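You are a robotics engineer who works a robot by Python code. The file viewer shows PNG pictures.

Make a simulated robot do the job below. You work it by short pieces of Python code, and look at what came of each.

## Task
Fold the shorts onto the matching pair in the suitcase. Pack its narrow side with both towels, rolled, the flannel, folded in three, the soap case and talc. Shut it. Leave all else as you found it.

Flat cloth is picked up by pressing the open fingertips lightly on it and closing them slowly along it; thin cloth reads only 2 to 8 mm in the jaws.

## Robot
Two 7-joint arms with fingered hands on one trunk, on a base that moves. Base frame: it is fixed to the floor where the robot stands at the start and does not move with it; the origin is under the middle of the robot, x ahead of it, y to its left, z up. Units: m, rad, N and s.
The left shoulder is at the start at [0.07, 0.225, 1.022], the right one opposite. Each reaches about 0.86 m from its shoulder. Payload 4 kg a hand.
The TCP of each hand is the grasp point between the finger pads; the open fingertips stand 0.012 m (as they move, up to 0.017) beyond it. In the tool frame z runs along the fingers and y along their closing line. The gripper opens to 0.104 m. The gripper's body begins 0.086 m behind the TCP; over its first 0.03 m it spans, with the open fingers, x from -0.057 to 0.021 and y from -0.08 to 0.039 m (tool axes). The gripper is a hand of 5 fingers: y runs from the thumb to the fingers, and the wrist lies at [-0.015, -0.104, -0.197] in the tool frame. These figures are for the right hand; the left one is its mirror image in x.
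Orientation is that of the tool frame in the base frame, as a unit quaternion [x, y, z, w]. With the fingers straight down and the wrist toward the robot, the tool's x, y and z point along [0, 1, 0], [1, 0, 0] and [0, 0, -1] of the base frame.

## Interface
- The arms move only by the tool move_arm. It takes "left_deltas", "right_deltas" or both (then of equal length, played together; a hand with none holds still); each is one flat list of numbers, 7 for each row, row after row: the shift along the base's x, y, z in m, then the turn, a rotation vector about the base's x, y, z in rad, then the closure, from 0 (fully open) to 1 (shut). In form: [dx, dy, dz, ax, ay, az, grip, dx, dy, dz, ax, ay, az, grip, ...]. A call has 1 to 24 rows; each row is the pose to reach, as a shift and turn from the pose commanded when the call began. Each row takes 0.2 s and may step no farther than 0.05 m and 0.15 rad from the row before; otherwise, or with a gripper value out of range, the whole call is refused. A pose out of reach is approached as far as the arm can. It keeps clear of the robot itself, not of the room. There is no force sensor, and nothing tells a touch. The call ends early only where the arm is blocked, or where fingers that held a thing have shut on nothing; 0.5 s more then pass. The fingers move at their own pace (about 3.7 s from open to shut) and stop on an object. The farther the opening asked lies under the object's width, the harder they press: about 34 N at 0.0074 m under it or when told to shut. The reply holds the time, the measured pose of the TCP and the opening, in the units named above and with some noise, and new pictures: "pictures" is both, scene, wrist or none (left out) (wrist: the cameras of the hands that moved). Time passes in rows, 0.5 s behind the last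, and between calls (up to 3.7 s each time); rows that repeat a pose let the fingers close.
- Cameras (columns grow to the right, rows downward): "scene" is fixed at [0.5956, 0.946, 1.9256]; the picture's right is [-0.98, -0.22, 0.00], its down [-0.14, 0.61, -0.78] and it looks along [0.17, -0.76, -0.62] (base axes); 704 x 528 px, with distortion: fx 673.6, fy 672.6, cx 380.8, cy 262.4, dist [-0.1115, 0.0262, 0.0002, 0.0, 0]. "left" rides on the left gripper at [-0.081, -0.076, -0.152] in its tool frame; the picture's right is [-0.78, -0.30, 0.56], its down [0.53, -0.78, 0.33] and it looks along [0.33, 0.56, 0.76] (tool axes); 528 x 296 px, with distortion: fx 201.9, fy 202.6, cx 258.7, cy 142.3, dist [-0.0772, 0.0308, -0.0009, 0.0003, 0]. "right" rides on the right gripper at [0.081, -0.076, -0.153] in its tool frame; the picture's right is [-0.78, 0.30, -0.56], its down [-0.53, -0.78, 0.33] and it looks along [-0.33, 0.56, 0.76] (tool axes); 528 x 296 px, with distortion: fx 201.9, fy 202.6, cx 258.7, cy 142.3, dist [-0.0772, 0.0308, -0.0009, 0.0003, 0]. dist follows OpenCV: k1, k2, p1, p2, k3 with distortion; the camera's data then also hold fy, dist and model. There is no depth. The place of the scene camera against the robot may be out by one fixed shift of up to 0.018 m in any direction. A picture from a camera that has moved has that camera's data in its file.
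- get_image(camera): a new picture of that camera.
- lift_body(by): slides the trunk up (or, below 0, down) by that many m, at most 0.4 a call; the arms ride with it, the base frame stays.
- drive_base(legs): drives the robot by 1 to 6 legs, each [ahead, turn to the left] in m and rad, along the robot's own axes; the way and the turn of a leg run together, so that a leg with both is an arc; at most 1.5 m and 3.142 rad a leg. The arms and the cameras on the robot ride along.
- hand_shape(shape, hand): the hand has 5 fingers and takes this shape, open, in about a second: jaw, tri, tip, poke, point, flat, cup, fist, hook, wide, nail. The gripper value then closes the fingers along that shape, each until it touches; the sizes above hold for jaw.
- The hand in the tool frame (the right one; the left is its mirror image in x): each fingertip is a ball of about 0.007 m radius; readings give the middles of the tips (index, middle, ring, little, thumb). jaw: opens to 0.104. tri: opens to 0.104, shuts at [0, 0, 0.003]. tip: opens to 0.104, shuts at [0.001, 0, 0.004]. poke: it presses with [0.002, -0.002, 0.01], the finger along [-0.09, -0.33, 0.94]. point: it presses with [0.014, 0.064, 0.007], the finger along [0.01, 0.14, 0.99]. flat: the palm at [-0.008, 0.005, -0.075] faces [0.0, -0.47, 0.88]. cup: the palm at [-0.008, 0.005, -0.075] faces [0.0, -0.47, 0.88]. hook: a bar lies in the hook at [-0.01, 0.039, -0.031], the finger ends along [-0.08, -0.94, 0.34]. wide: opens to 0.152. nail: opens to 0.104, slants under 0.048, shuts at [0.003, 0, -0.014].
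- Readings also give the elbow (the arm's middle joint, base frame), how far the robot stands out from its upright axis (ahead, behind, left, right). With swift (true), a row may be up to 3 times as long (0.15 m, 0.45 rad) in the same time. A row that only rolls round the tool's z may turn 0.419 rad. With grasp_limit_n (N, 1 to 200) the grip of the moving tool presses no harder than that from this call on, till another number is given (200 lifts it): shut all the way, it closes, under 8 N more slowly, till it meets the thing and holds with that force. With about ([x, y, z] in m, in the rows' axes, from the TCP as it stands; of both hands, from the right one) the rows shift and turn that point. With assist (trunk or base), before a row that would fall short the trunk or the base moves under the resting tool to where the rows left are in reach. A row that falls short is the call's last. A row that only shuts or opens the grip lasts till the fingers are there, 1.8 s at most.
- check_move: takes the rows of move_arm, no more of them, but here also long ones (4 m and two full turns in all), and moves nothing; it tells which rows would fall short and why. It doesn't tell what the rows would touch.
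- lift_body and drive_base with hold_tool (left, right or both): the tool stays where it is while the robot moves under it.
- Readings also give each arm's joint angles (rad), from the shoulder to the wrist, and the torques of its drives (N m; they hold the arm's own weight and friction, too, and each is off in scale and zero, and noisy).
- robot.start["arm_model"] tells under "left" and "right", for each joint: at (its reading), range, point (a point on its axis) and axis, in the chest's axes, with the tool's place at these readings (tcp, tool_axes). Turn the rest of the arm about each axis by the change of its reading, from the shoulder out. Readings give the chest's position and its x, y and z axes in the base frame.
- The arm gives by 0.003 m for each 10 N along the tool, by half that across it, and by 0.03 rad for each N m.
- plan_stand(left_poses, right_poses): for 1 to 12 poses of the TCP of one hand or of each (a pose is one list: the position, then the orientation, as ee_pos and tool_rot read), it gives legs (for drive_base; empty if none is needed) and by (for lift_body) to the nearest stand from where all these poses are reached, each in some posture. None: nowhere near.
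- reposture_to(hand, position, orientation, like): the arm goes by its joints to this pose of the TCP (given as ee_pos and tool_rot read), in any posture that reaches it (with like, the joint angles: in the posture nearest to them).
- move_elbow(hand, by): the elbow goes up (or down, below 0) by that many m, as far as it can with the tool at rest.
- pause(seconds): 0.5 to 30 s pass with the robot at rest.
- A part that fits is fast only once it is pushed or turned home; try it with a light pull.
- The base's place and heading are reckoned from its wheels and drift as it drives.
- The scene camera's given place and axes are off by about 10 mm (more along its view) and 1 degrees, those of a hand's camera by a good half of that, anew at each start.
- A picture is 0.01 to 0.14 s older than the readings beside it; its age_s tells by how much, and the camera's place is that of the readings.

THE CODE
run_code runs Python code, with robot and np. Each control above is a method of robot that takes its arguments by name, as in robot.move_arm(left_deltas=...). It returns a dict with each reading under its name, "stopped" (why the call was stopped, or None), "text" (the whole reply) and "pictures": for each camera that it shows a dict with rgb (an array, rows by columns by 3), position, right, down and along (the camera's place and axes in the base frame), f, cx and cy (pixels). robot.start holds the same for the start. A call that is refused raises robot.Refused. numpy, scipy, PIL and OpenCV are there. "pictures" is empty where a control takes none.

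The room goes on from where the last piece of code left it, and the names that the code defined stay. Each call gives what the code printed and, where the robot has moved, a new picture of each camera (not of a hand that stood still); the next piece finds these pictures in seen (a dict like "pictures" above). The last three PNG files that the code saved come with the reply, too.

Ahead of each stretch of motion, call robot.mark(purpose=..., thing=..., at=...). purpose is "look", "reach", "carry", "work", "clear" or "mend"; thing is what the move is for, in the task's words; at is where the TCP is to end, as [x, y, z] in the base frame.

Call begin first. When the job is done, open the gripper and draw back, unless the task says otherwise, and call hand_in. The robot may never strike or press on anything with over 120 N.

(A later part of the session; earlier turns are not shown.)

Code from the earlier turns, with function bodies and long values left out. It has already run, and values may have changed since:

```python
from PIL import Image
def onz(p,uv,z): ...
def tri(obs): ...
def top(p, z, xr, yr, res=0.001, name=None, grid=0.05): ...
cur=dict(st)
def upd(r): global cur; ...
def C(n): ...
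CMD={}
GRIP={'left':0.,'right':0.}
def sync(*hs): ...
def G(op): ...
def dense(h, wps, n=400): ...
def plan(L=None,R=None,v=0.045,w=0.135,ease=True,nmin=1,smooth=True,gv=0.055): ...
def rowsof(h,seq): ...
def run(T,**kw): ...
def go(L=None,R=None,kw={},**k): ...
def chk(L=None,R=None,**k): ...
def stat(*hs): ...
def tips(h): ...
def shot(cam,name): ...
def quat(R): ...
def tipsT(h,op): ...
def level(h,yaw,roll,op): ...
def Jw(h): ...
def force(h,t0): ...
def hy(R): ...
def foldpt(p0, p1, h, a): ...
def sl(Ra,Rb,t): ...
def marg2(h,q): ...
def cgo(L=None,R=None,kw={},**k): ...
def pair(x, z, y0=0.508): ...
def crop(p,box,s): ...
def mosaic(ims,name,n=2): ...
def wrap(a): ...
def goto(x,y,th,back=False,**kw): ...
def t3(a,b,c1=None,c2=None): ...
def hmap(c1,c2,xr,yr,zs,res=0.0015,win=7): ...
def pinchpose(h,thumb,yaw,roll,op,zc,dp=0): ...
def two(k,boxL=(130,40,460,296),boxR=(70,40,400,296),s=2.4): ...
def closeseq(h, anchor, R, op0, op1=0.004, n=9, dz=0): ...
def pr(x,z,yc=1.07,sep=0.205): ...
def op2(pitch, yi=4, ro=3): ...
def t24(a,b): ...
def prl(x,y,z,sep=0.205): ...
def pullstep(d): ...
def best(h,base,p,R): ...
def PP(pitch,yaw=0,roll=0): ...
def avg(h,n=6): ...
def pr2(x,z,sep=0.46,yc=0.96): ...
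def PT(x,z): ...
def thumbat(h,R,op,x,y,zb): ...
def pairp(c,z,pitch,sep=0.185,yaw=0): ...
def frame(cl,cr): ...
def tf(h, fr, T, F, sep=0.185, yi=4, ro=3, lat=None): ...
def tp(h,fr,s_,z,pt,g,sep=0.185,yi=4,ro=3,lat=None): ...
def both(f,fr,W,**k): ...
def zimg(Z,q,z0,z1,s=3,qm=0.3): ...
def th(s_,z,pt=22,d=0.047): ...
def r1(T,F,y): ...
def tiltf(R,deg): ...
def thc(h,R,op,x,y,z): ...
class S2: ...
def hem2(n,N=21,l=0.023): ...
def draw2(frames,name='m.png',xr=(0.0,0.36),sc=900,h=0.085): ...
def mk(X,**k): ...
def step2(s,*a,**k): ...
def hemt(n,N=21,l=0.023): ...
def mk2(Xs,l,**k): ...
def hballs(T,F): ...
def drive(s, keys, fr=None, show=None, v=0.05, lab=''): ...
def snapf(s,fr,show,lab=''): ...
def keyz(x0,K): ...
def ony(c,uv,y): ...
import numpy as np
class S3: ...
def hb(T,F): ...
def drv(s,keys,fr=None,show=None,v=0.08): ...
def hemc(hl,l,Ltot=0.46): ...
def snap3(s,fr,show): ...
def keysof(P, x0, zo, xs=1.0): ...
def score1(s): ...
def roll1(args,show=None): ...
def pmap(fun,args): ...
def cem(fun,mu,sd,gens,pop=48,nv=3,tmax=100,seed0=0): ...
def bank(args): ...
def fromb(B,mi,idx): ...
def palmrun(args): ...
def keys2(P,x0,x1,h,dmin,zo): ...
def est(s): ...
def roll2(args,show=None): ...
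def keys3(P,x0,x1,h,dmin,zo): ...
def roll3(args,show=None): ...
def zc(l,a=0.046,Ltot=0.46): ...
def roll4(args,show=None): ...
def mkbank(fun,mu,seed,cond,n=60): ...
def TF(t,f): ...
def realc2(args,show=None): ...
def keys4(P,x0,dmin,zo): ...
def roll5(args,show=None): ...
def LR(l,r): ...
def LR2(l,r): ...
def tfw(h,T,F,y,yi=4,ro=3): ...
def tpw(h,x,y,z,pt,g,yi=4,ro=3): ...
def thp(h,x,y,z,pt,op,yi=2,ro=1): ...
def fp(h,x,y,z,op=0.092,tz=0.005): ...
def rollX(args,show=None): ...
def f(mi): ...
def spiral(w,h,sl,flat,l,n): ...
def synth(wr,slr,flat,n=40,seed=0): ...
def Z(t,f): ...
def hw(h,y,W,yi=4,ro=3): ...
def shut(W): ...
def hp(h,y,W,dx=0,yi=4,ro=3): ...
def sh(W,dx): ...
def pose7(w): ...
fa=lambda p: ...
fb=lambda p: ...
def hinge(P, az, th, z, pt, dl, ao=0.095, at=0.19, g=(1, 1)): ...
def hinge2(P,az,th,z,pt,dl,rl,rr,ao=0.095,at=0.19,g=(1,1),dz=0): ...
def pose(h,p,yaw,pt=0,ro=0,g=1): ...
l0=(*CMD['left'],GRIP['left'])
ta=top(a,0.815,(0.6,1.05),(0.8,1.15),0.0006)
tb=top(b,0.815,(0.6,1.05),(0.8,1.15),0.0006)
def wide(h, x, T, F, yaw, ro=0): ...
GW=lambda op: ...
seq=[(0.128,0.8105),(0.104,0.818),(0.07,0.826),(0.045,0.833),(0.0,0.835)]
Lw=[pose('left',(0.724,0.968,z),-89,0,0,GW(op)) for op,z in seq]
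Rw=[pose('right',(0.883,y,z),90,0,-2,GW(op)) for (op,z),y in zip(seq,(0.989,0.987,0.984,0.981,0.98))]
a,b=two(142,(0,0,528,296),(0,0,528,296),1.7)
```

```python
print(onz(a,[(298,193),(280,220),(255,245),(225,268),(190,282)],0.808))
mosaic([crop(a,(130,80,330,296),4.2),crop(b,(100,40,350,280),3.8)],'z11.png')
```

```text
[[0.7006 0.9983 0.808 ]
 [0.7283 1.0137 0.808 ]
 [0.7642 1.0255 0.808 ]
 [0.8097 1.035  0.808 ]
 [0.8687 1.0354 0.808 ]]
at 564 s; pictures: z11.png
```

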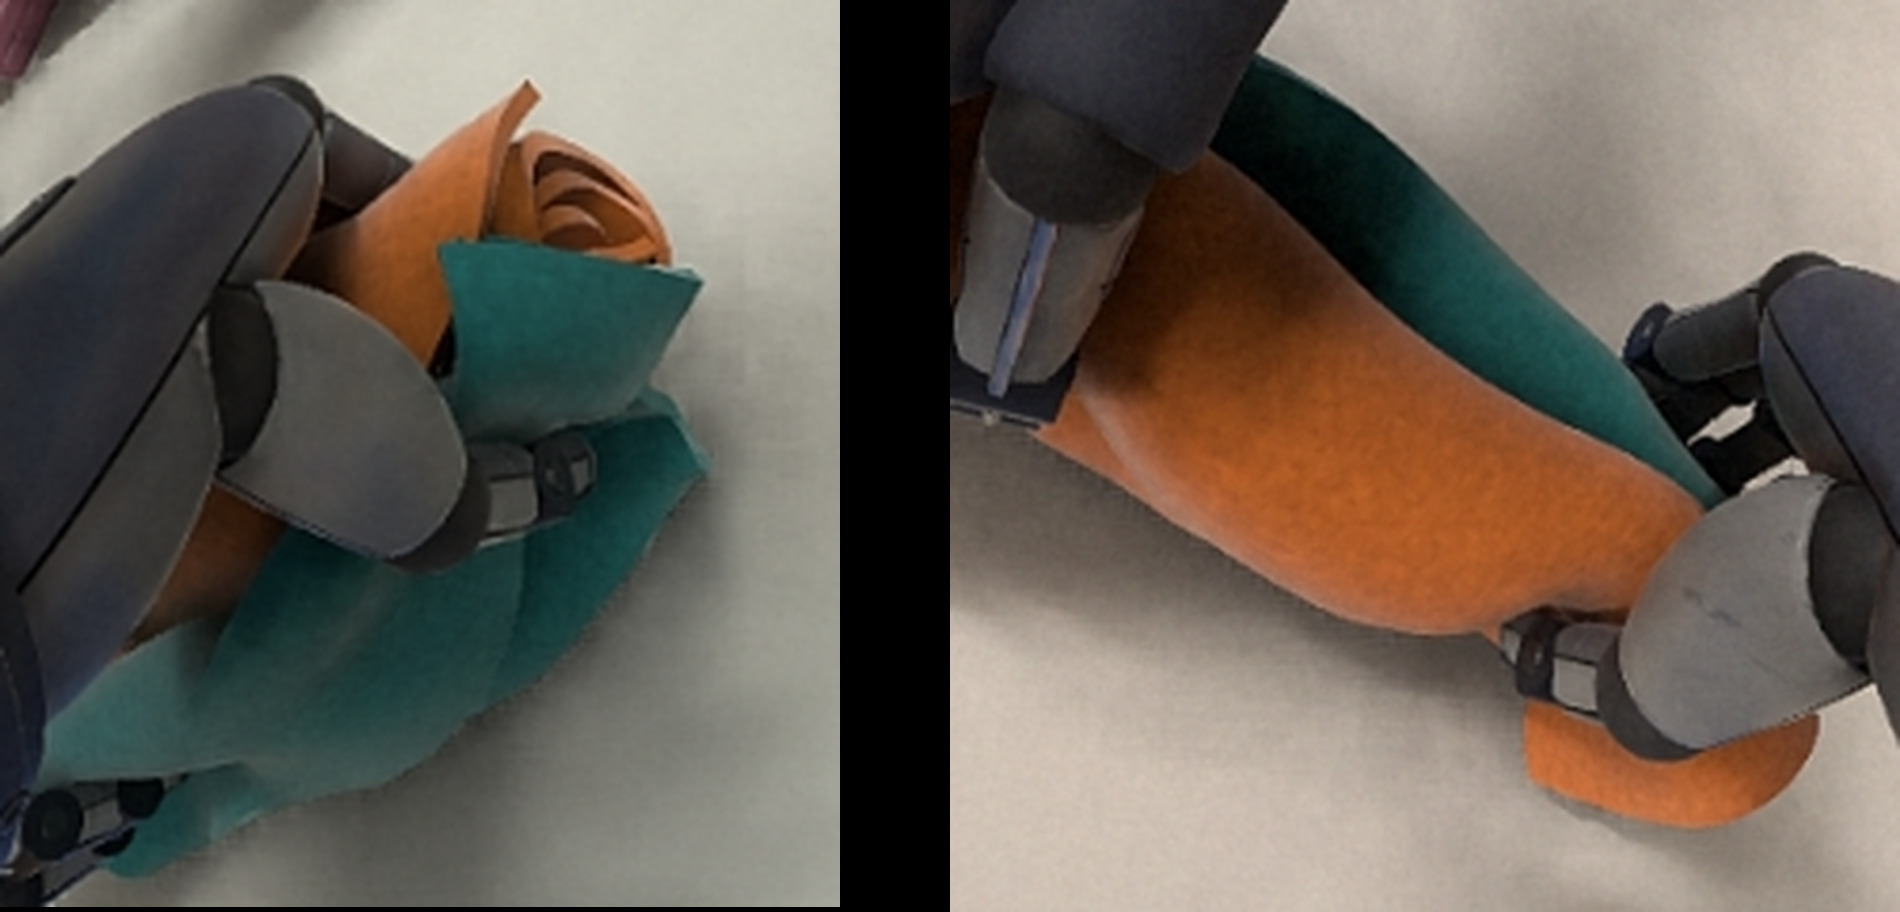

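```python
robot.mark(purpose='mend',thing='teal towel',at=[0.733,0.972,0.817])
def rows(**T):
    return run({('left' if k=='L' else 'right'):v for k,v in T.items() if k in 'LR'},**T.get('kw',{}))
print(rows(L=[pose('left',(0.724,0.968,0.835),-89,0,0,GW(0.108))]))
print(cgo(L=[pose('left',(0.733,0.976,0.83),-89,0,0,GW(0.108)),pose('left',(0.733,0.976,0.8125),-89,0,0,GW(0.108))],v=0.02))
print(cur['left_opening'],tips('left').round(3))
a,b=two(143,(0,0,528,296),(0,0,528,296),1.7)
```

```text
True
True
0.1062 [[0.727 0.914 0.81 ]
 [0.745 0.914 0.808]
 [0.76  0.915 0.813]
 [0.776 0.917 0.832]
 [0.731 1.037 0.811]]
at 566 s; pictures: scene, left, m.png
```

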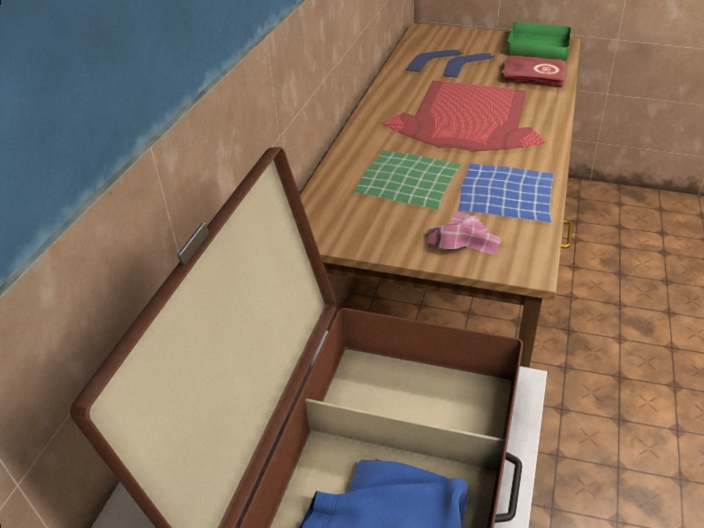

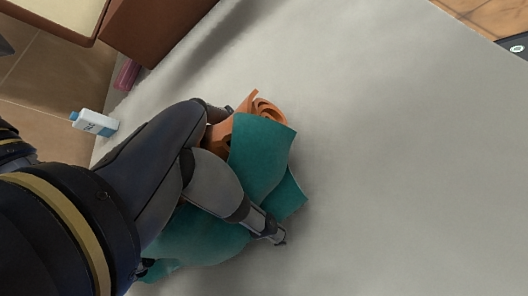

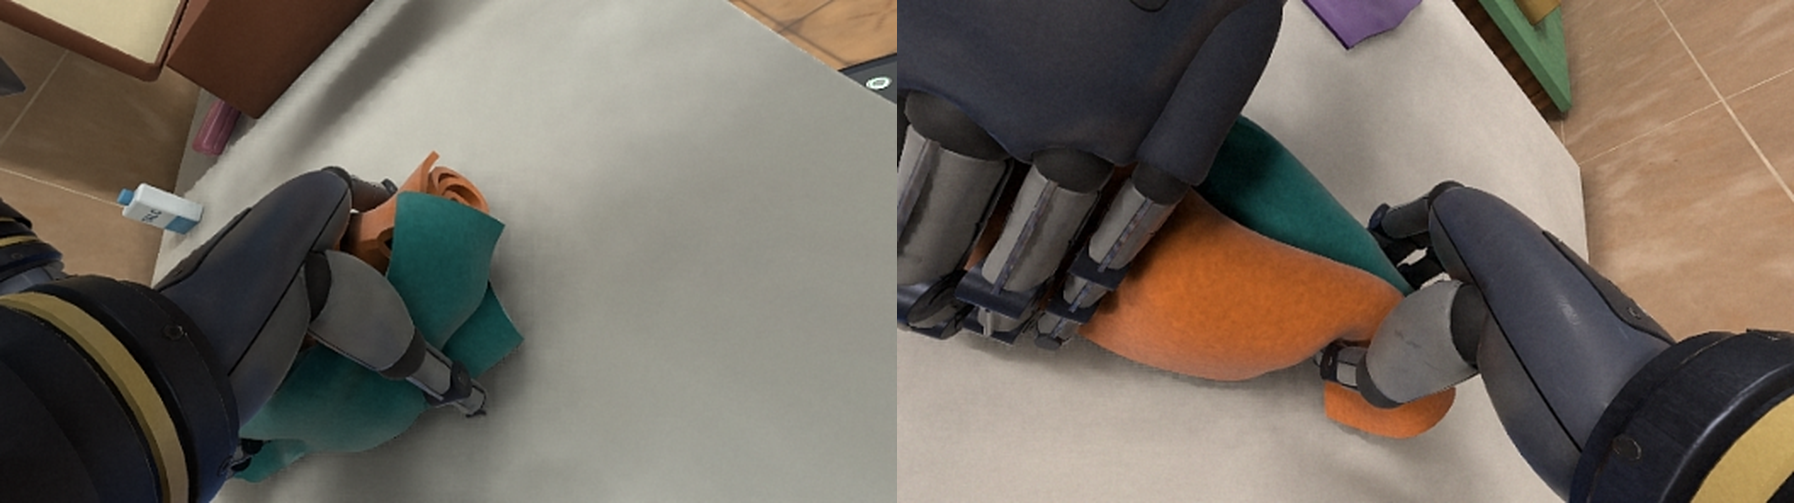

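```python
print(rows(L=[pose('left',(0.733,0.974,0.8148),-89,1,0,GW(0.06)),pose('left',(0.733,0.972,0.818),-89,1,0,1.0)],kw=dict(grasp_limit_n=16)))
print(cur['left_opening'],tips('left').round(3),cur['time'])
a,b=two(144,(0,0,528,296),(0,0,528,296),1.7)
```

```text
True
0.0877 [[0.728 0.923 0.813]
 [0.744 0.924 0.814]
 [0.762 0.922 0.817]
 [0.777 0.921 0.834]
 [0.732 1.022 0.812]] 568.9
at 569 s; pictures: scene, left, m.png
```

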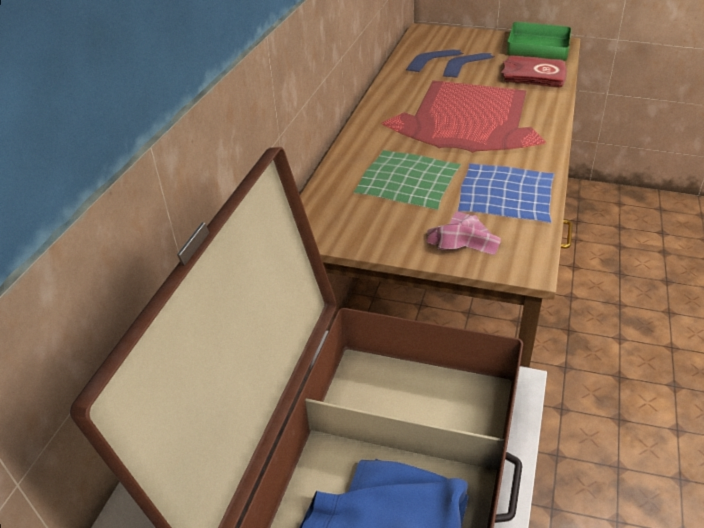

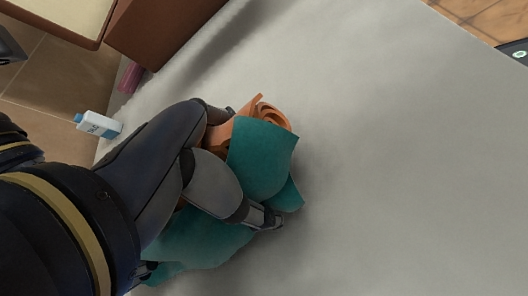

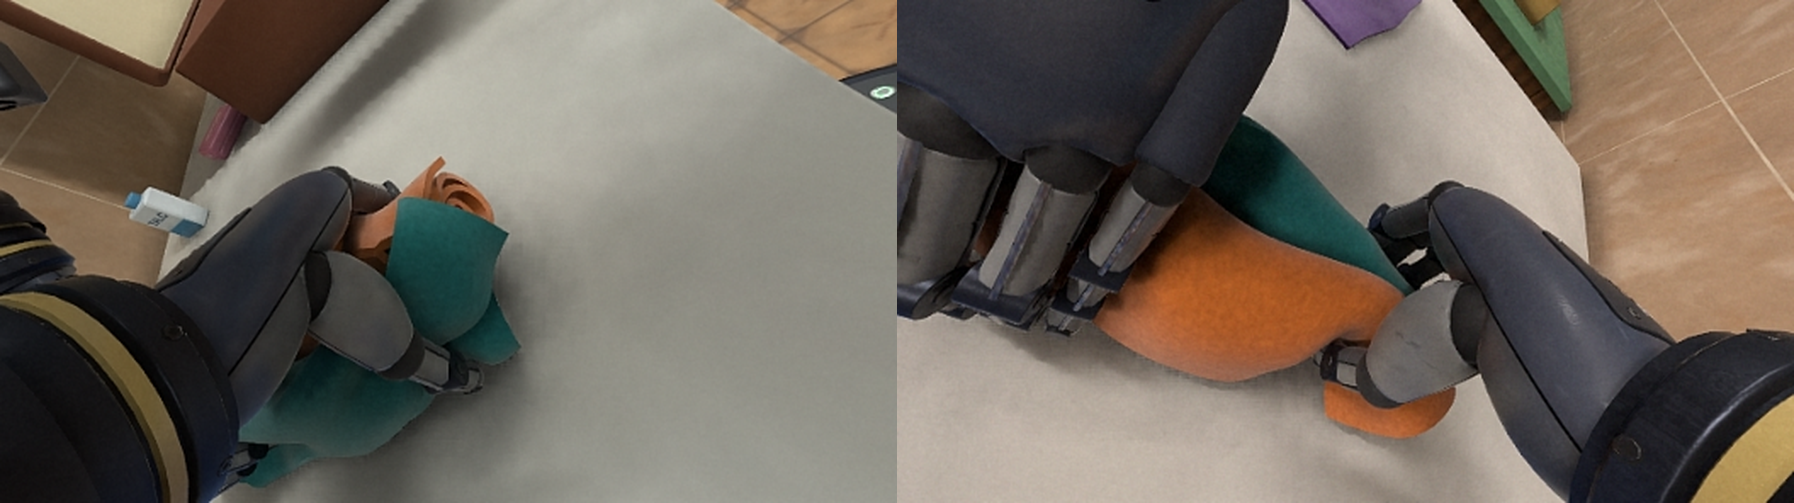

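```python
w=pose('left',(0.733,0.972,0.8155),-89,1,0,1.0)
print(rows(L=[w]*6,kw=dict(grasp_limit_n=16)))
print(cur['left_opening'],tips('left').round(3),cur['time'])
a,b=two(145,(0,0,528,296),(0,0,528,296),1.7)
```

```text
True
0.0083 [[0.727 0.965 0.812]
 [0.744 0.968 0.812]
 [0.76  0.97  0.815]
 [0.777 0.967 0.827]
 [0.733 1.007 0.812]] 574.6
at 575 s; pictures: scene, left, m.png
```

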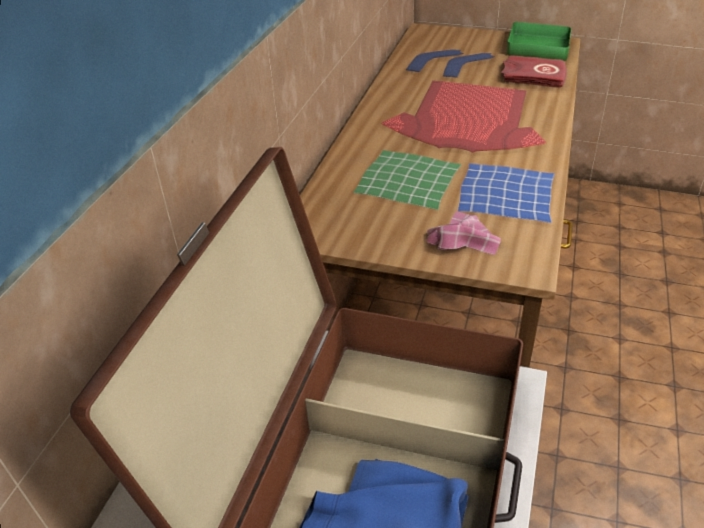

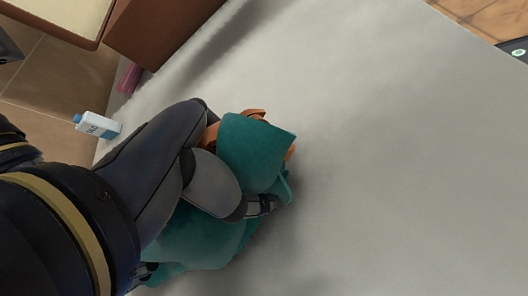

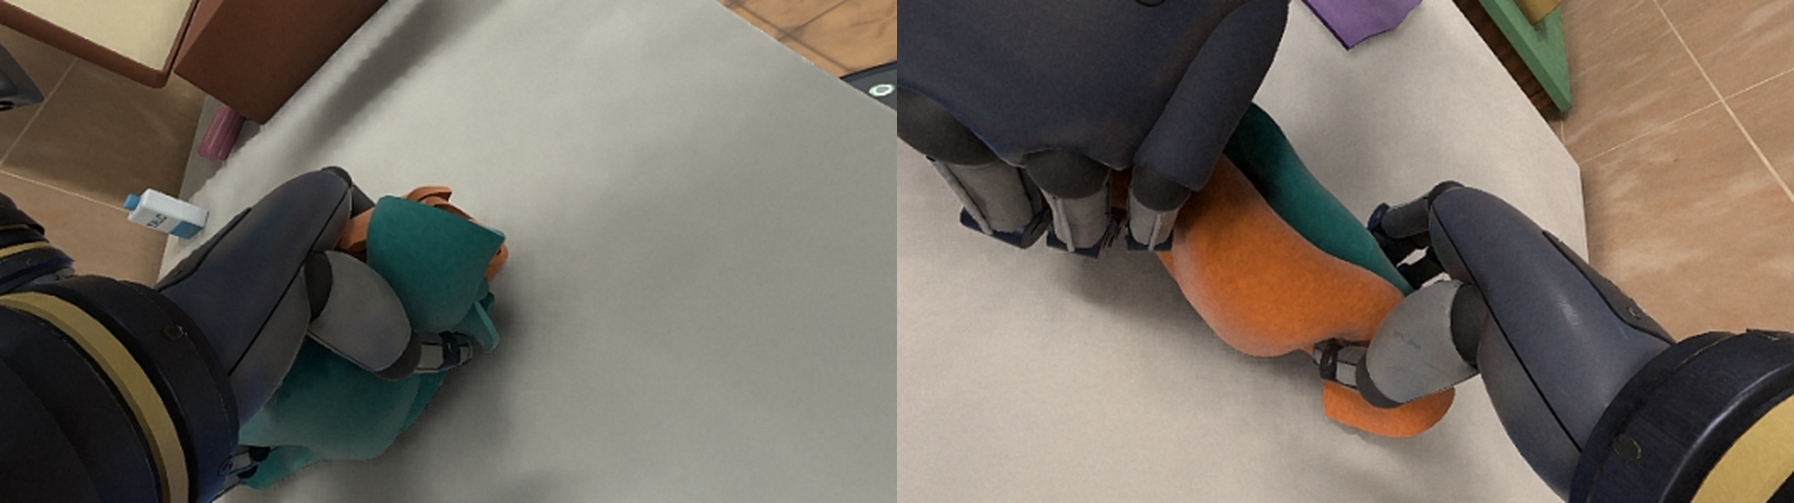

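```python
robot.mark(purpose='carry',thing='both towels',at=[0.69,0.965,0.925])
Lw=[pose('left',(0.731,0.971,0.86),-90,1,0,1),pose('left',(0.693,0.963,0.918),-92,1,0,1)]
Rw=[pose('right',(0.881,0.978,0.868),89,0,-2,1),pose('right',(0.844,0.965,0.926),87,0,-2,1)]
print(cgo(L=Lw,R=Rw,v=0.02))
stat();print(tips('left').round(3),tips('right').round(3));a,b=two(146,(0,0,528,296),(0,0,528,296),1.7)
```

```text
True
left pos [0.6927 0.9626 0.9162] err [-0.3 -0.4 -1.8] rot [-0.     0.004  0.001] open 0.0035 q [1.388, 0.677, -1.651, 1.916, 1.611, -0.81, -0.393] tq [15.98, -0.23, 8.45, 1.99, 0.77, 0.65, 0.33] elb [0.618, 1.362, 1.157]
right pos [0.8426 0.9649 0.9244] err [-1.4 -0.1 -1.6] rot [-0.005 -0.003  0.004] open 0.0342 q [1.353, 0.283, -1.468, 1.183, 1.792, -1.033, -0.836] tq [18.02, -0.72, 4.95, 1.12, 0.3, 0.76, 0.0] elb [0.621, 0.646, 1.14]
t 577.0 chest [0.2567, 0.9688, 1.2077]
[[0.686 0.956 0.911]
 [0.704 0.958 0.91 ]
 [0.72  0.96  0.915]
 [0.736 0.955 0.928]
 [0.694 0.992 0.912]] [[0.838 0.992 0.92 ]
 [0.854 0.991 0.92 ]
 [0.872 0.988 0.924]
 [0.885 0.987 0.938]
 [0.843 0.943 0.922]]
at 577 s; pictures: scene, right, left, m.png
```

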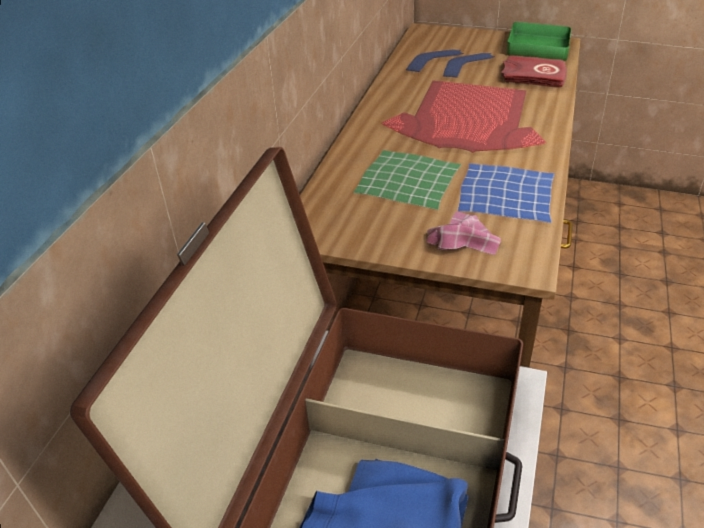

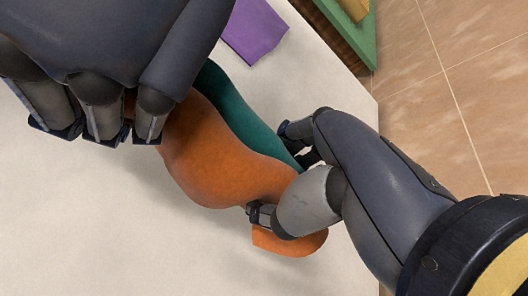

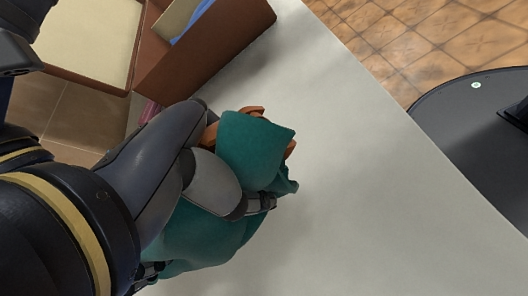

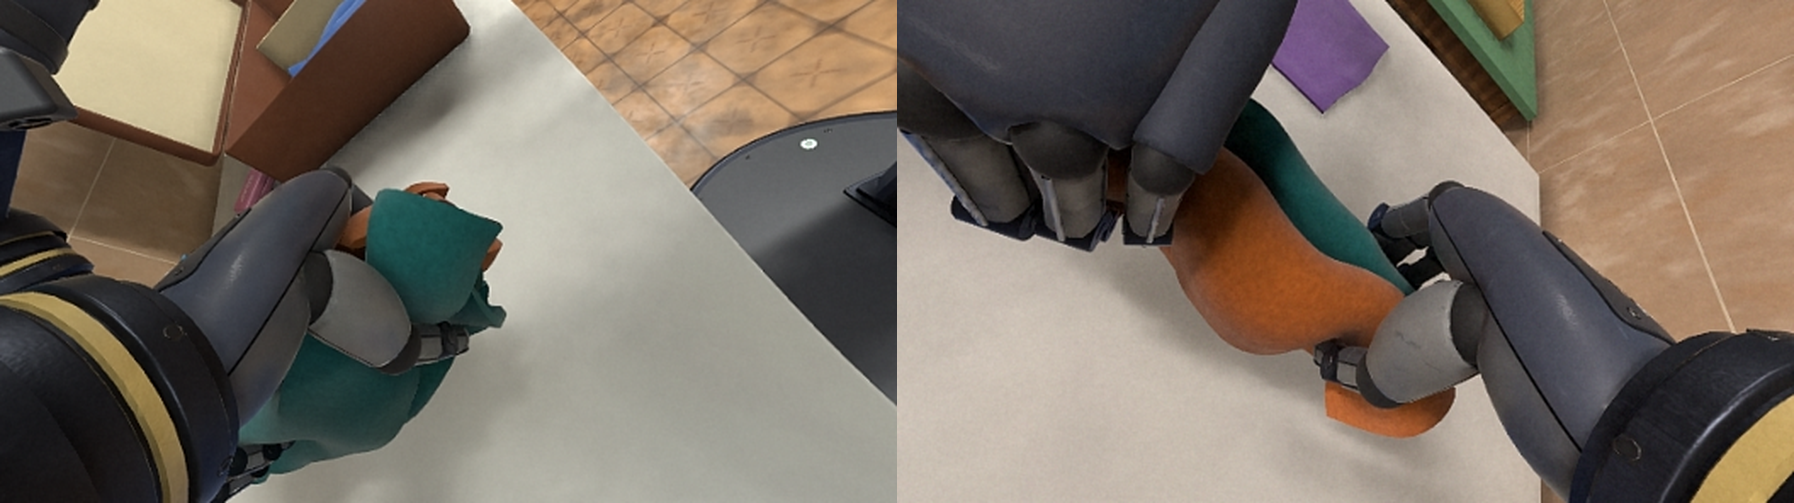

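```python
import inspect
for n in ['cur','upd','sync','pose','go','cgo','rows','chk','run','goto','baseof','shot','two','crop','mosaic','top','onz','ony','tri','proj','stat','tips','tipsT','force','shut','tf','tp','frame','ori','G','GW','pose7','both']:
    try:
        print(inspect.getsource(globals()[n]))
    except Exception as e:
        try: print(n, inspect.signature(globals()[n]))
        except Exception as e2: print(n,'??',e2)
stat()
```

```text
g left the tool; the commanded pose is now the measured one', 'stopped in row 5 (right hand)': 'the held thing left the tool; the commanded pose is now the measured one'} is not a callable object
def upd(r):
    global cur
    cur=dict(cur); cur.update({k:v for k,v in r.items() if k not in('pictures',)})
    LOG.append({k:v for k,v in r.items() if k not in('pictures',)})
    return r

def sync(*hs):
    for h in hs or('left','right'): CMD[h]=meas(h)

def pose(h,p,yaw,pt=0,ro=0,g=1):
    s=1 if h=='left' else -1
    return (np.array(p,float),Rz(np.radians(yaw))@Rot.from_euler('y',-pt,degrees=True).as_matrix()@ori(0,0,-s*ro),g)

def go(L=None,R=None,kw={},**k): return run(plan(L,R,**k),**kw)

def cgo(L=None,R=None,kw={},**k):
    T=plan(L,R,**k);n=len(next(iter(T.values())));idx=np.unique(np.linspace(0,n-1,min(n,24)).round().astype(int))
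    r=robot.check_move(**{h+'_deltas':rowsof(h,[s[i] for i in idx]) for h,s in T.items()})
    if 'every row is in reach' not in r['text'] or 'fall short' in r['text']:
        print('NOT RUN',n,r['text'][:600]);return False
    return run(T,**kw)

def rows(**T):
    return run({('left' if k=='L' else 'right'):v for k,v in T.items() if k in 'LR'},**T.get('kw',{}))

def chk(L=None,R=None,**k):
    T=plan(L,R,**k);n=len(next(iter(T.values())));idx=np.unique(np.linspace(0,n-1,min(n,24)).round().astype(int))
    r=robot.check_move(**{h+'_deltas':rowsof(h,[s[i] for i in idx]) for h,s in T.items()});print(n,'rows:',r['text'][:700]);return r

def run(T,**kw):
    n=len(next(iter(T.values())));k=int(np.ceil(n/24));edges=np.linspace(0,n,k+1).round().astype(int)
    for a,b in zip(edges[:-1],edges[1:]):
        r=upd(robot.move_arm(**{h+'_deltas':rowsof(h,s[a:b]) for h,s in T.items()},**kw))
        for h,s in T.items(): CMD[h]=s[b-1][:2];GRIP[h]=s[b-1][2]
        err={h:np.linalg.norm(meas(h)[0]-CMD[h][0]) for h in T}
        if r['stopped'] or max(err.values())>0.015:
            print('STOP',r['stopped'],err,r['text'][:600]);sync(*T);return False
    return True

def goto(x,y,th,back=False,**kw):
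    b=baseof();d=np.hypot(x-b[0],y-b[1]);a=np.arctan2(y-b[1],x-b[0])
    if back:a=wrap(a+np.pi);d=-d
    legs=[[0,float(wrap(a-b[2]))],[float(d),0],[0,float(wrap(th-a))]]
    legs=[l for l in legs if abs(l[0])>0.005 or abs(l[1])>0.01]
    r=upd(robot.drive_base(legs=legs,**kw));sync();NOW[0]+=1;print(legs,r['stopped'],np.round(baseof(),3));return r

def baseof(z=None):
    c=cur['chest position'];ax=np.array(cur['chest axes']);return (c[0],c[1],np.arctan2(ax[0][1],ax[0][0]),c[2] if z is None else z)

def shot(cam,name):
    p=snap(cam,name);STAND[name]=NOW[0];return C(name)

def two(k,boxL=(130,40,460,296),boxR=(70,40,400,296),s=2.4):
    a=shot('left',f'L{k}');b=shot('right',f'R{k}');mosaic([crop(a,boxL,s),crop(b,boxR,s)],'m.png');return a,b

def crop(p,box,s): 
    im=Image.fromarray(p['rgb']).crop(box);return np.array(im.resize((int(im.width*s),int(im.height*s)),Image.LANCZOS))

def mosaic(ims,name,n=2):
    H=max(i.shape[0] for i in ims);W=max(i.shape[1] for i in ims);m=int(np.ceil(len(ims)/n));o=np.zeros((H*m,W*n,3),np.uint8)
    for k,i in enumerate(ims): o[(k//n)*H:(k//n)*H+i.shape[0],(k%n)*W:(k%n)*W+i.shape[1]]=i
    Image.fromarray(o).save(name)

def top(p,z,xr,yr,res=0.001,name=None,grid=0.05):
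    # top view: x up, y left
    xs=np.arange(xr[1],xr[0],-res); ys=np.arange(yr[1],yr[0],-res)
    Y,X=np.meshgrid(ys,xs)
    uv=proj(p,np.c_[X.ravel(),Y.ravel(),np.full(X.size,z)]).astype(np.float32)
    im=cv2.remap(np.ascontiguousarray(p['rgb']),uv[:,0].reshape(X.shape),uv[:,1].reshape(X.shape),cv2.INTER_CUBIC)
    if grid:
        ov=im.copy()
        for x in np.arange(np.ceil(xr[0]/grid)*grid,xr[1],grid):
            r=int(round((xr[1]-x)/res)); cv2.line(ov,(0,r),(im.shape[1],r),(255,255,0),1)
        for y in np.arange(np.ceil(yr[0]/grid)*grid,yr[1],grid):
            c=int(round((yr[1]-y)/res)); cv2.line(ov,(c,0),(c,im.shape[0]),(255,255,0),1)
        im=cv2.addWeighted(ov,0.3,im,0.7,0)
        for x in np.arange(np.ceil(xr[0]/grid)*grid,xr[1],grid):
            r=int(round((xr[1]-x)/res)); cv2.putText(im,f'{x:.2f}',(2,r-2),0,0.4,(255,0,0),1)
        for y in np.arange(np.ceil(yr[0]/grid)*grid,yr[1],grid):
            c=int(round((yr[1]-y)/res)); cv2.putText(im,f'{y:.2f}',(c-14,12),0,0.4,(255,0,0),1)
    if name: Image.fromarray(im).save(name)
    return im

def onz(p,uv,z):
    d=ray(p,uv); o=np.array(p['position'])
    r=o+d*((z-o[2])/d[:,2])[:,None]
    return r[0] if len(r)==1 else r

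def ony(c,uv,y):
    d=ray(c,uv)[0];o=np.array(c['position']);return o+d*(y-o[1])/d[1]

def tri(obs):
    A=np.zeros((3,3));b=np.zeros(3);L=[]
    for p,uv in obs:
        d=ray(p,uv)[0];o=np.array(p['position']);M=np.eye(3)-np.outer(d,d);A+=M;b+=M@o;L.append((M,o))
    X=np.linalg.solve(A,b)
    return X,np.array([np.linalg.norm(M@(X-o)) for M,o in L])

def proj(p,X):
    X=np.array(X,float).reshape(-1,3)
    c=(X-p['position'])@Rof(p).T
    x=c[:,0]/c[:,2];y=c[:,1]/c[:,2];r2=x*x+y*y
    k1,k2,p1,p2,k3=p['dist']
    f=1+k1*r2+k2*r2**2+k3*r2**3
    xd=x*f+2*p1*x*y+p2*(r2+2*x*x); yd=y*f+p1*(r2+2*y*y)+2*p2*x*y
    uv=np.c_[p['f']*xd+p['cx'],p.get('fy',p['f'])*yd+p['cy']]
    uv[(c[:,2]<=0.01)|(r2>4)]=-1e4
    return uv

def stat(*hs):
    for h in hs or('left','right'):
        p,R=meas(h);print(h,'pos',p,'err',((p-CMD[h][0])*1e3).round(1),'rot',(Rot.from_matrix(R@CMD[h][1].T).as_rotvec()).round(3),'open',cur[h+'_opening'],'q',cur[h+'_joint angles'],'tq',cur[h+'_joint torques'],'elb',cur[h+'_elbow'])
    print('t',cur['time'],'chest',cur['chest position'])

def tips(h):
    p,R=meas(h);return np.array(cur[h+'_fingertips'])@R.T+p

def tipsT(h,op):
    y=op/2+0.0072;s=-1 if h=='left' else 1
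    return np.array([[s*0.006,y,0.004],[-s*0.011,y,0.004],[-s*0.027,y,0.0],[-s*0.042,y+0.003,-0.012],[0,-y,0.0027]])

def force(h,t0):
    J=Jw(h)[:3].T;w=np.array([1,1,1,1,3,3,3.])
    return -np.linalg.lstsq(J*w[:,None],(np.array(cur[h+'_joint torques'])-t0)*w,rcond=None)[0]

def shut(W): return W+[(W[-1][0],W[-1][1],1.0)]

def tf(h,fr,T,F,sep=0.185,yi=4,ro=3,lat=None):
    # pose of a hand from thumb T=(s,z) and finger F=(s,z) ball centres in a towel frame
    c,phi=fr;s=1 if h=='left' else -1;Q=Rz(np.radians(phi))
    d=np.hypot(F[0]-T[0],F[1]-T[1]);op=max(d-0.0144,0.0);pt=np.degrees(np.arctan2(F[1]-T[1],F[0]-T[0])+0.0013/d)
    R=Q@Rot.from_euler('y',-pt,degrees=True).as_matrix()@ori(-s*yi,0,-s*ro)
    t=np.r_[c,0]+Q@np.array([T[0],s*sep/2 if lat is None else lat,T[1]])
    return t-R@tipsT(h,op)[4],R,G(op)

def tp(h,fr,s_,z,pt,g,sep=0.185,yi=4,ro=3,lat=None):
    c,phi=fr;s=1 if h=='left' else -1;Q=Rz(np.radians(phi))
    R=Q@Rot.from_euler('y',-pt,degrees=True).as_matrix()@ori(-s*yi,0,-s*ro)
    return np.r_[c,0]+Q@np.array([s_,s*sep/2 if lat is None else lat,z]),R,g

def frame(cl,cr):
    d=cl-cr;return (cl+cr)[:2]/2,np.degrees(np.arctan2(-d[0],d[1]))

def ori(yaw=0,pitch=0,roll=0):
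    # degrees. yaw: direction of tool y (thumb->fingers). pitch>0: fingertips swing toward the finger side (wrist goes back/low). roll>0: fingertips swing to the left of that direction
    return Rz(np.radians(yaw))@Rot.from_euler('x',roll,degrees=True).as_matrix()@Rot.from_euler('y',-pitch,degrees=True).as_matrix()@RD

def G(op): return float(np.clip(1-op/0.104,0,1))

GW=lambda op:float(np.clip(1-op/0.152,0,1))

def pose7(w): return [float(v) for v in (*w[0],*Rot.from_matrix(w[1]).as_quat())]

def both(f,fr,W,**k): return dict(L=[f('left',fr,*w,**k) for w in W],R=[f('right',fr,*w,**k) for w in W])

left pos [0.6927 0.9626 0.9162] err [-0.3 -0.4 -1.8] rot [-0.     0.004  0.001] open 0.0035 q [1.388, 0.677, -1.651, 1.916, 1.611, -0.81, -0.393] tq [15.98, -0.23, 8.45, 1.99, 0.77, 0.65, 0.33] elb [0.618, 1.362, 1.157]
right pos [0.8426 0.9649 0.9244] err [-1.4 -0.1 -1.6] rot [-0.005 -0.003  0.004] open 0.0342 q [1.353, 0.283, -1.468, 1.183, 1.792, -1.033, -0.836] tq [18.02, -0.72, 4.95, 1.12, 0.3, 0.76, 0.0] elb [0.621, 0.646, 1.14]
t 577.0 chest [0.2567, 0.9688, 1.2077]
at 577 s; pictures: none, as the robot has not moved
```

```python
s=shot('scene','S147')
Image.fromarray(crop(s,(0,0,704,528),1.6)).save('s.png')
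a,b=two(147,(0,0,528,296),(0,0,528,296),1.8)
print(cur.keys())
print({k:v for k,v in cur.items() if 'stand' in k or 'out' in k})
```

```text
dict_keys(['stopped', 'text', 'time', 'left_ee_pos', 'left_tool_rot', 'left_opening', 'left_shape', 'left_fingertips', 'left_joint angles', 'left_joint torques', 'left_elbow', 'right_ee_pos', 'right_tool_rot', 'right_opening', 'right_shape', 'right_fingertips', 'right_joint angles', 'right_joint torques', 'right_elbow', 'trunk travel left (down, up)', 'robot x, y, heading', 'stands out', 'chest position', 'chest axes', 'pictures', 'arm_model', "left joints allow a turn about the tool's z of", "right joints allow a turn about the tool's z of", 'left hand out of reach, approached as far as the arm can', 'right hand out of reach, approached as far as the arm can', 'moved under the tool (ahead, left, up)', 'stopped in row 10 (right hand)', 'stopped in row 4 (right hand)', 'stopped in row 5 (right hand)'])
{'stands out': [0.65, 0.27, 0.48, 0.37], "left joints allow a turn about the tool's z of": [1.571, -2.793], "right joints allow a turn about the tool's z of": [1.745, -0.873], 'left hand out of reach, approached as far as the arm can': "row 4 (row 4: the arm would meet the robot's body; short by 0.007 m and 0.0 rad)", 'right hand out of reach, approached as far as the arm can': 'row 5 (row 5: joint 4 at its end (1 is at the shoulder); short by 0.015 m and 0.0 rad)'}
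at 580 s; pictures: s.png, m.png
```

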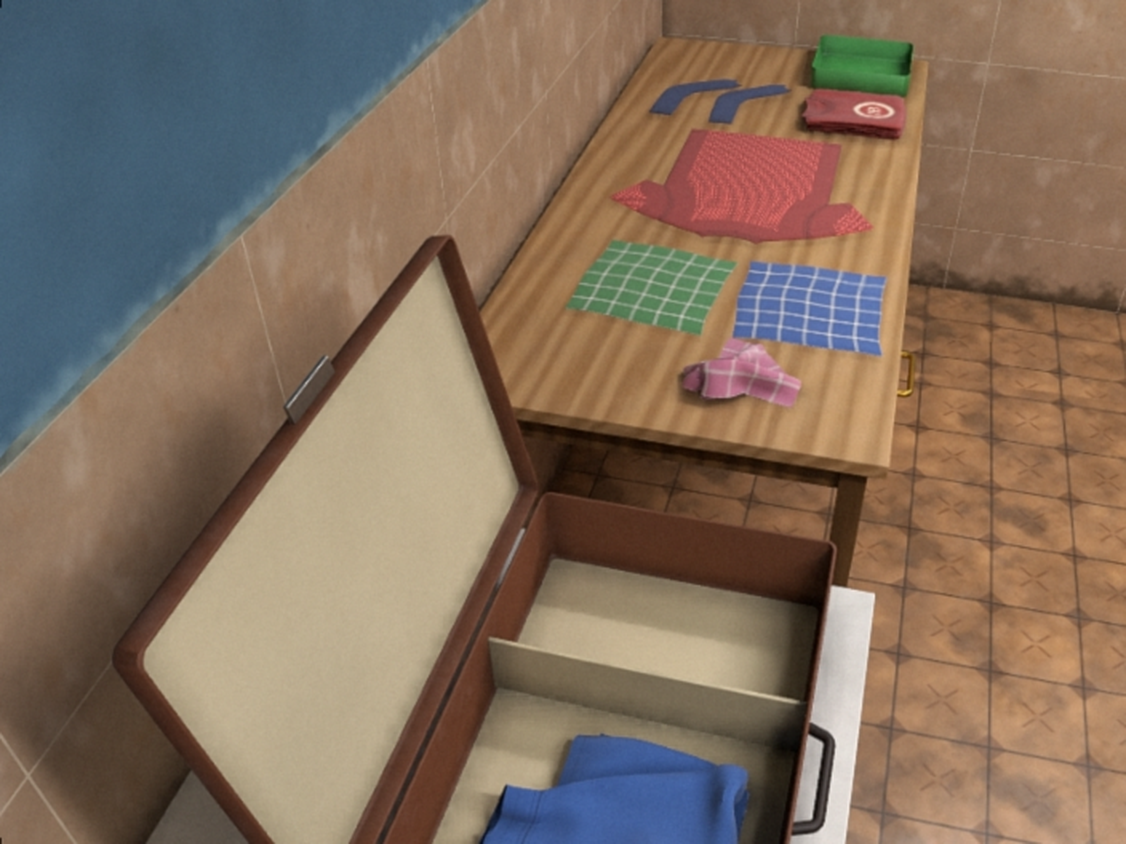

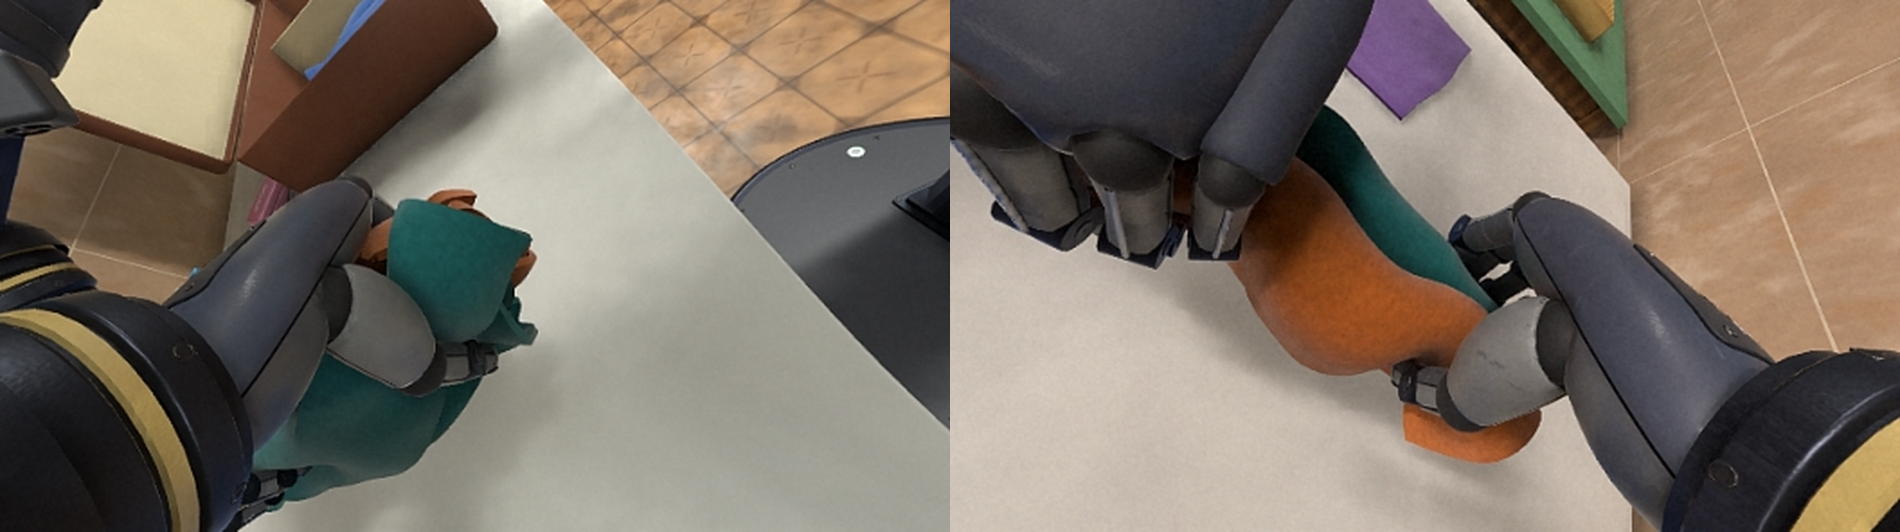

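```python
print(cur['trunk travel left (down, up)'])
robot.mark(purpose='carry',thing='both towels, rolled',at=[0.625,0.09,0.83])
r=upd(robot.lift_body(by=0.12));sync();print(r['stopped']);stat()
a,b=two(148,(0,0,528,296),(0,0,528,296),1.8)
s=C('S147')
for nm,uv in [('other table near corner',(890/1.6,468/1.6))]:
    print(nm,onz(s,uv,0.78),onz(s,uv,0.75))
for nm,uv,z in [('BR in',(548,497),0.92),('FR in',(832,546),0.92),('div back',(490,638),0.895),('div front',(806,703),0.895),('floor BR',(551,559),0.812),('floor FR',(816,605),0.812)]:
    print(nm,onz(s,(uv[0]/1.6,uv[1]/1.6),z))
```

```text
[-0.703, 0.237]
None
left pos [0.6929 0.9622 1.0354] err [0. 0. 0.] rot [0. 0. 0.] open 0.005 q [1.389, 0.674, -1.656, 1.915, 1.609, -0.808, -0.389] tq [16.75, -0.44, 8.51, 2.64, 0.89, 0.6, 0.36] elb [0.618, 1.362, 1.278]
right pos [0.8434 0.9656 1.0441] err [0. 0. 0.] rot [0. 0. 0.] open 0.0342 q [1.354, 0.279, -1.473, 1.176, 1.799, -1.031, -0.841] tq [18.0, 0.82, 5.31, 1.85, 0.25, 0.79, 0.12] elb [0.622, 0.647, 1.261]
t 582.3 chest [0.2571, 0.9689, 1.3279]
other table near corner [ 0.4339 -0.4278  0.78  ] [ 0.4296 -0.4638  0.75  ]
BR in [ 0.9131 -0.0968  0.92  ]
FR in [ 0.5257 -0.0854  0.92  ]
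div back [0.9244 0.1393 0.895 ]
div front [0.5372 0.1539 0.895 ]
floor BR [ 0.9092 -0.0838  0.812 ]
floor FR [ 0.5327 -0.077   0.812 ]
at 583 s; pictures: scene, right, left, m.png
```

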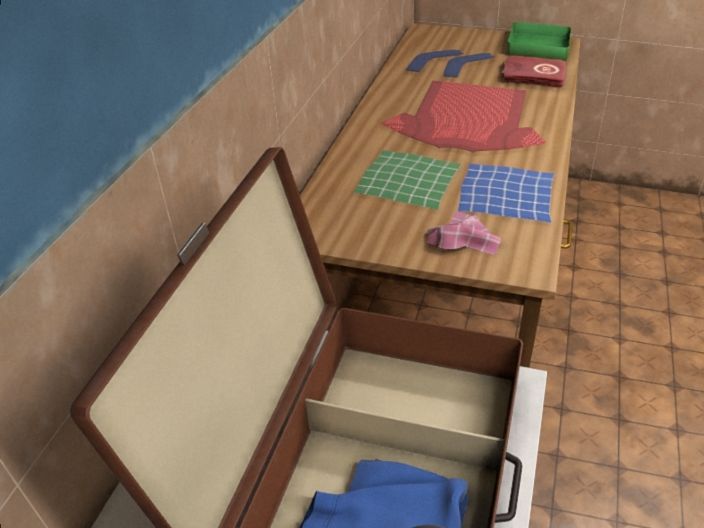

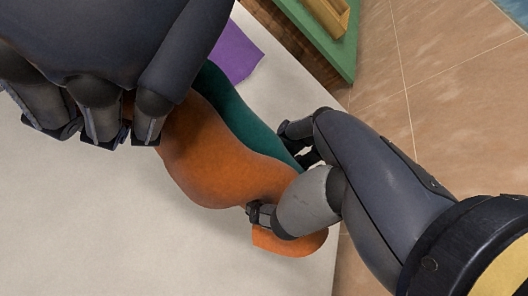

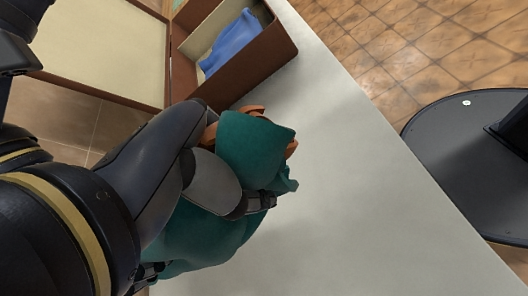

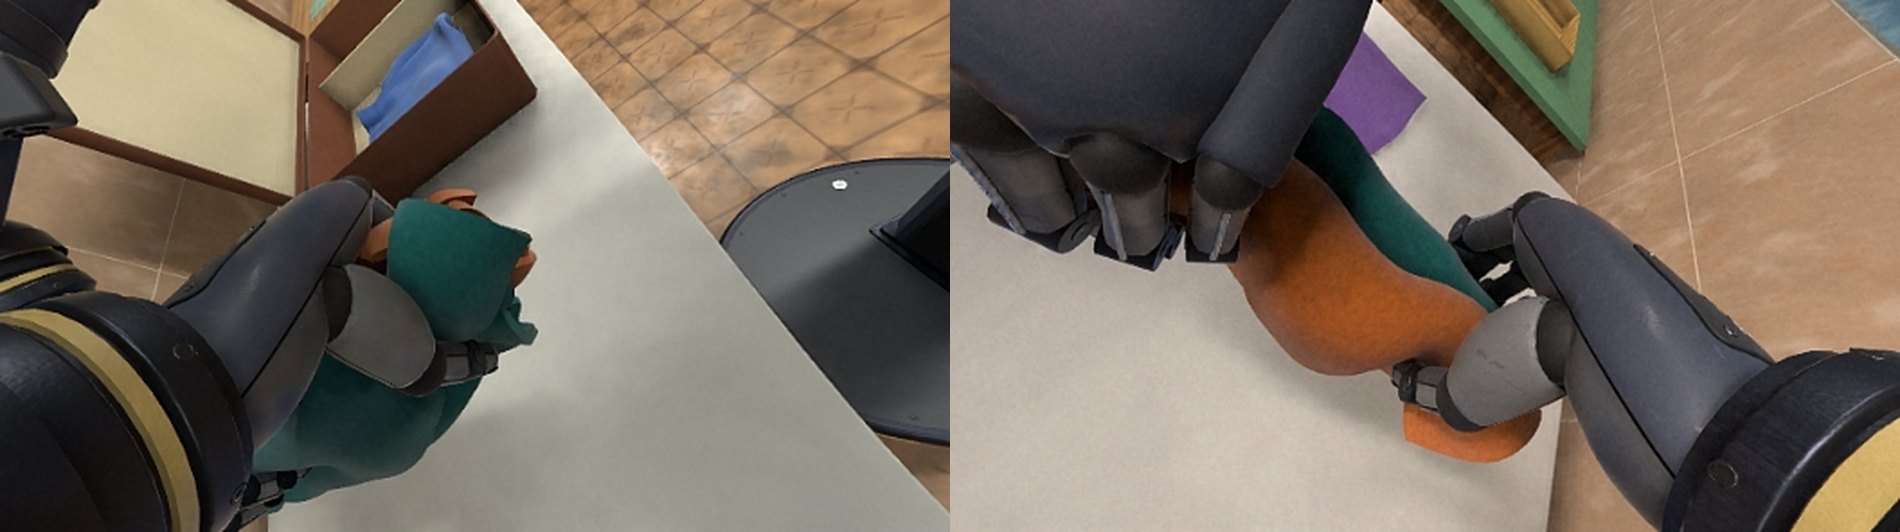

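```python
a=C('L148');b=C('L147')
mosaic([crop(a,(140,0,320,130),5),crop(b,(120,0,300,130),5)],'m.png')
print(a['position'],b['position'])
```

```text
[0.6115 1.0557 1.1925] [0.6113 1.0562 1.0728]
at 583 s; pictures: m.png
```

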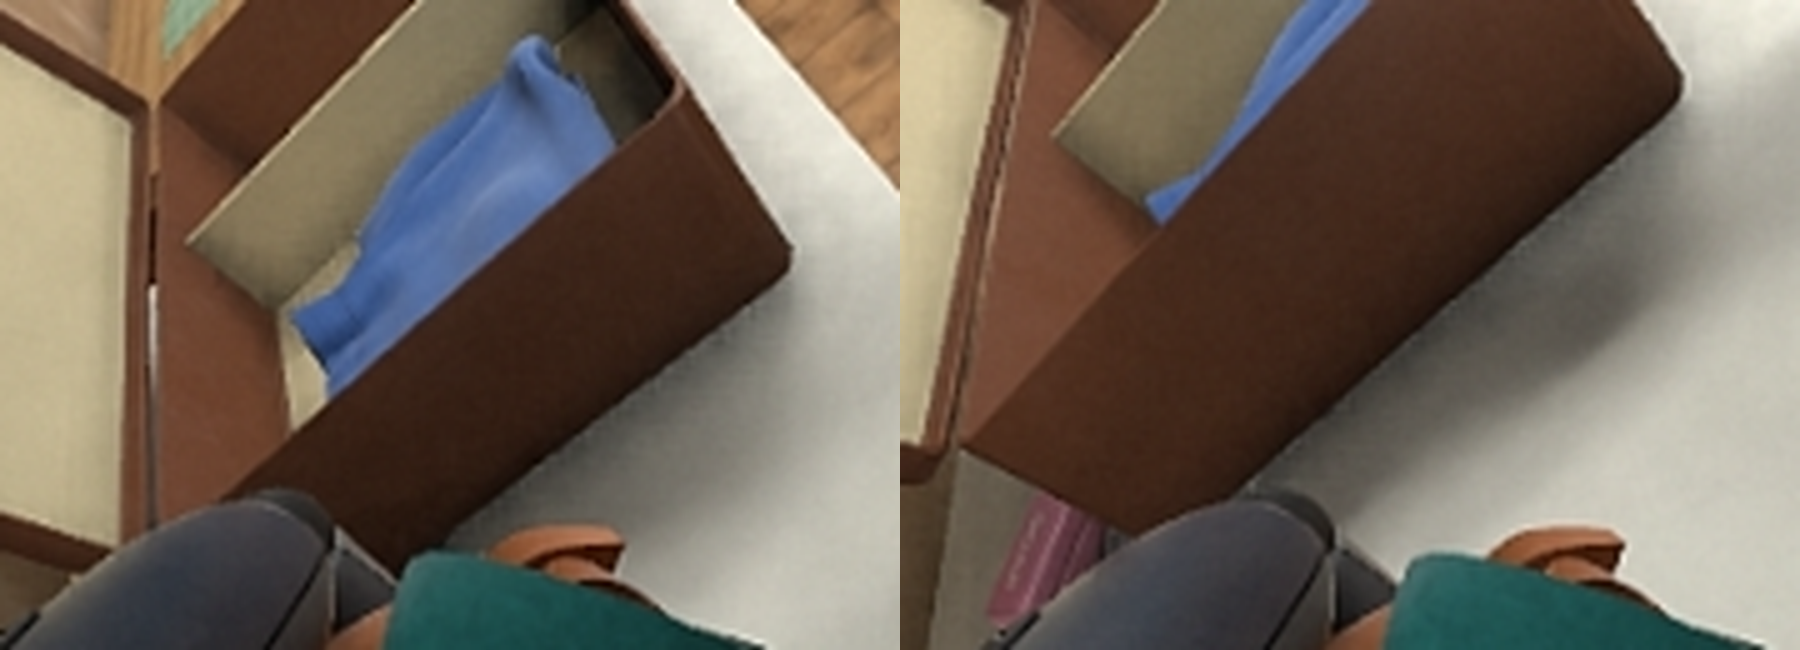

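```python
fa=lambda u,v:(140+u/5-0.4,v/5-0.4); fb=lambda u,v:(120+(u-900)/5-0.4,v/5-0.4)
print('div back top',tri([(a,fa(188,241)),(b,fb(1054,133))]))
print('FL bottom',tri([(a,fa(792,255)),(b,fb(1683,86))]), onz(a,fa(792,255),0.805),onz(b,fb(1683,86),0.805))
print('FL top',onz(a,fa(684,82),0.92),'BR top',onz(a,fa(160,102),0.92),'BL top',onz(b,fb(960,446),0.92), 'div',onz(a,fa(188,241),0.895))
```

```text
div back top (array([0.9098, 0.1791, 0.8985]), array([0.0006, 0.0006]))
FL bottom (array([0.5605, 0.5778, 0.7982]), array([0.0005, 0.0005])) [0.5609 0.586  0.805 ] [0.5622 0.5896 0.805 ]
FL top [0.5598 0.5785 0.92  ] BR top [ 0.8991 -0.0593  0.92  ] BL top [0.9527 0.5458 0.92  ] div [0.9139 0.1687 0.895 ]
at 583 s; pictures: none, as the robot has not moved
```

```python
robot.mark(purpose='carry',thing='both towels, rolled',at=[0.632,0.075,1.035])
r=goto(0.195,0.078,-0.064)
stat()
s=shot('scene','S149')
a,b=two(149,(0,0,528,296),(0,0,528,296),1.8)
```

```text
[[0, -1.5751440829856675], [0.893061711193577, 0], [0, 1.576388554764356]] None [ 0.18   0.104 -0.06   1.328]
left pos [0.616  0.1006 1.0364] err [0. 0. 0.] rot [0. 0. 0.] open 0.0018 q [1.388, 0.679, -1.653, 1.915, 1.618, -0.806, -0.401] tq [16.76, -0.6, 8.2, 1.91, 0.64, 0.74, 0.43] elb [0.539, 0.5, 1.277]
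right pos [0.7665 0.1035 1.0446] err [0. 0. 0.] rot [0. 0. 0.] open 0.0338 q [1.356, 0.283, -1.473, 1.183, 1.794, -1.028, -0.826] tq [17.07, -0.76, 5.34, 2.23, 0.52, 0.62, -0.23] elb [0.546, -0.216, 1.261]
t 630.6 chest [0.18, 0.1043, 1.3279]
at 631 s; pictures: scene, right, left, m.png
```

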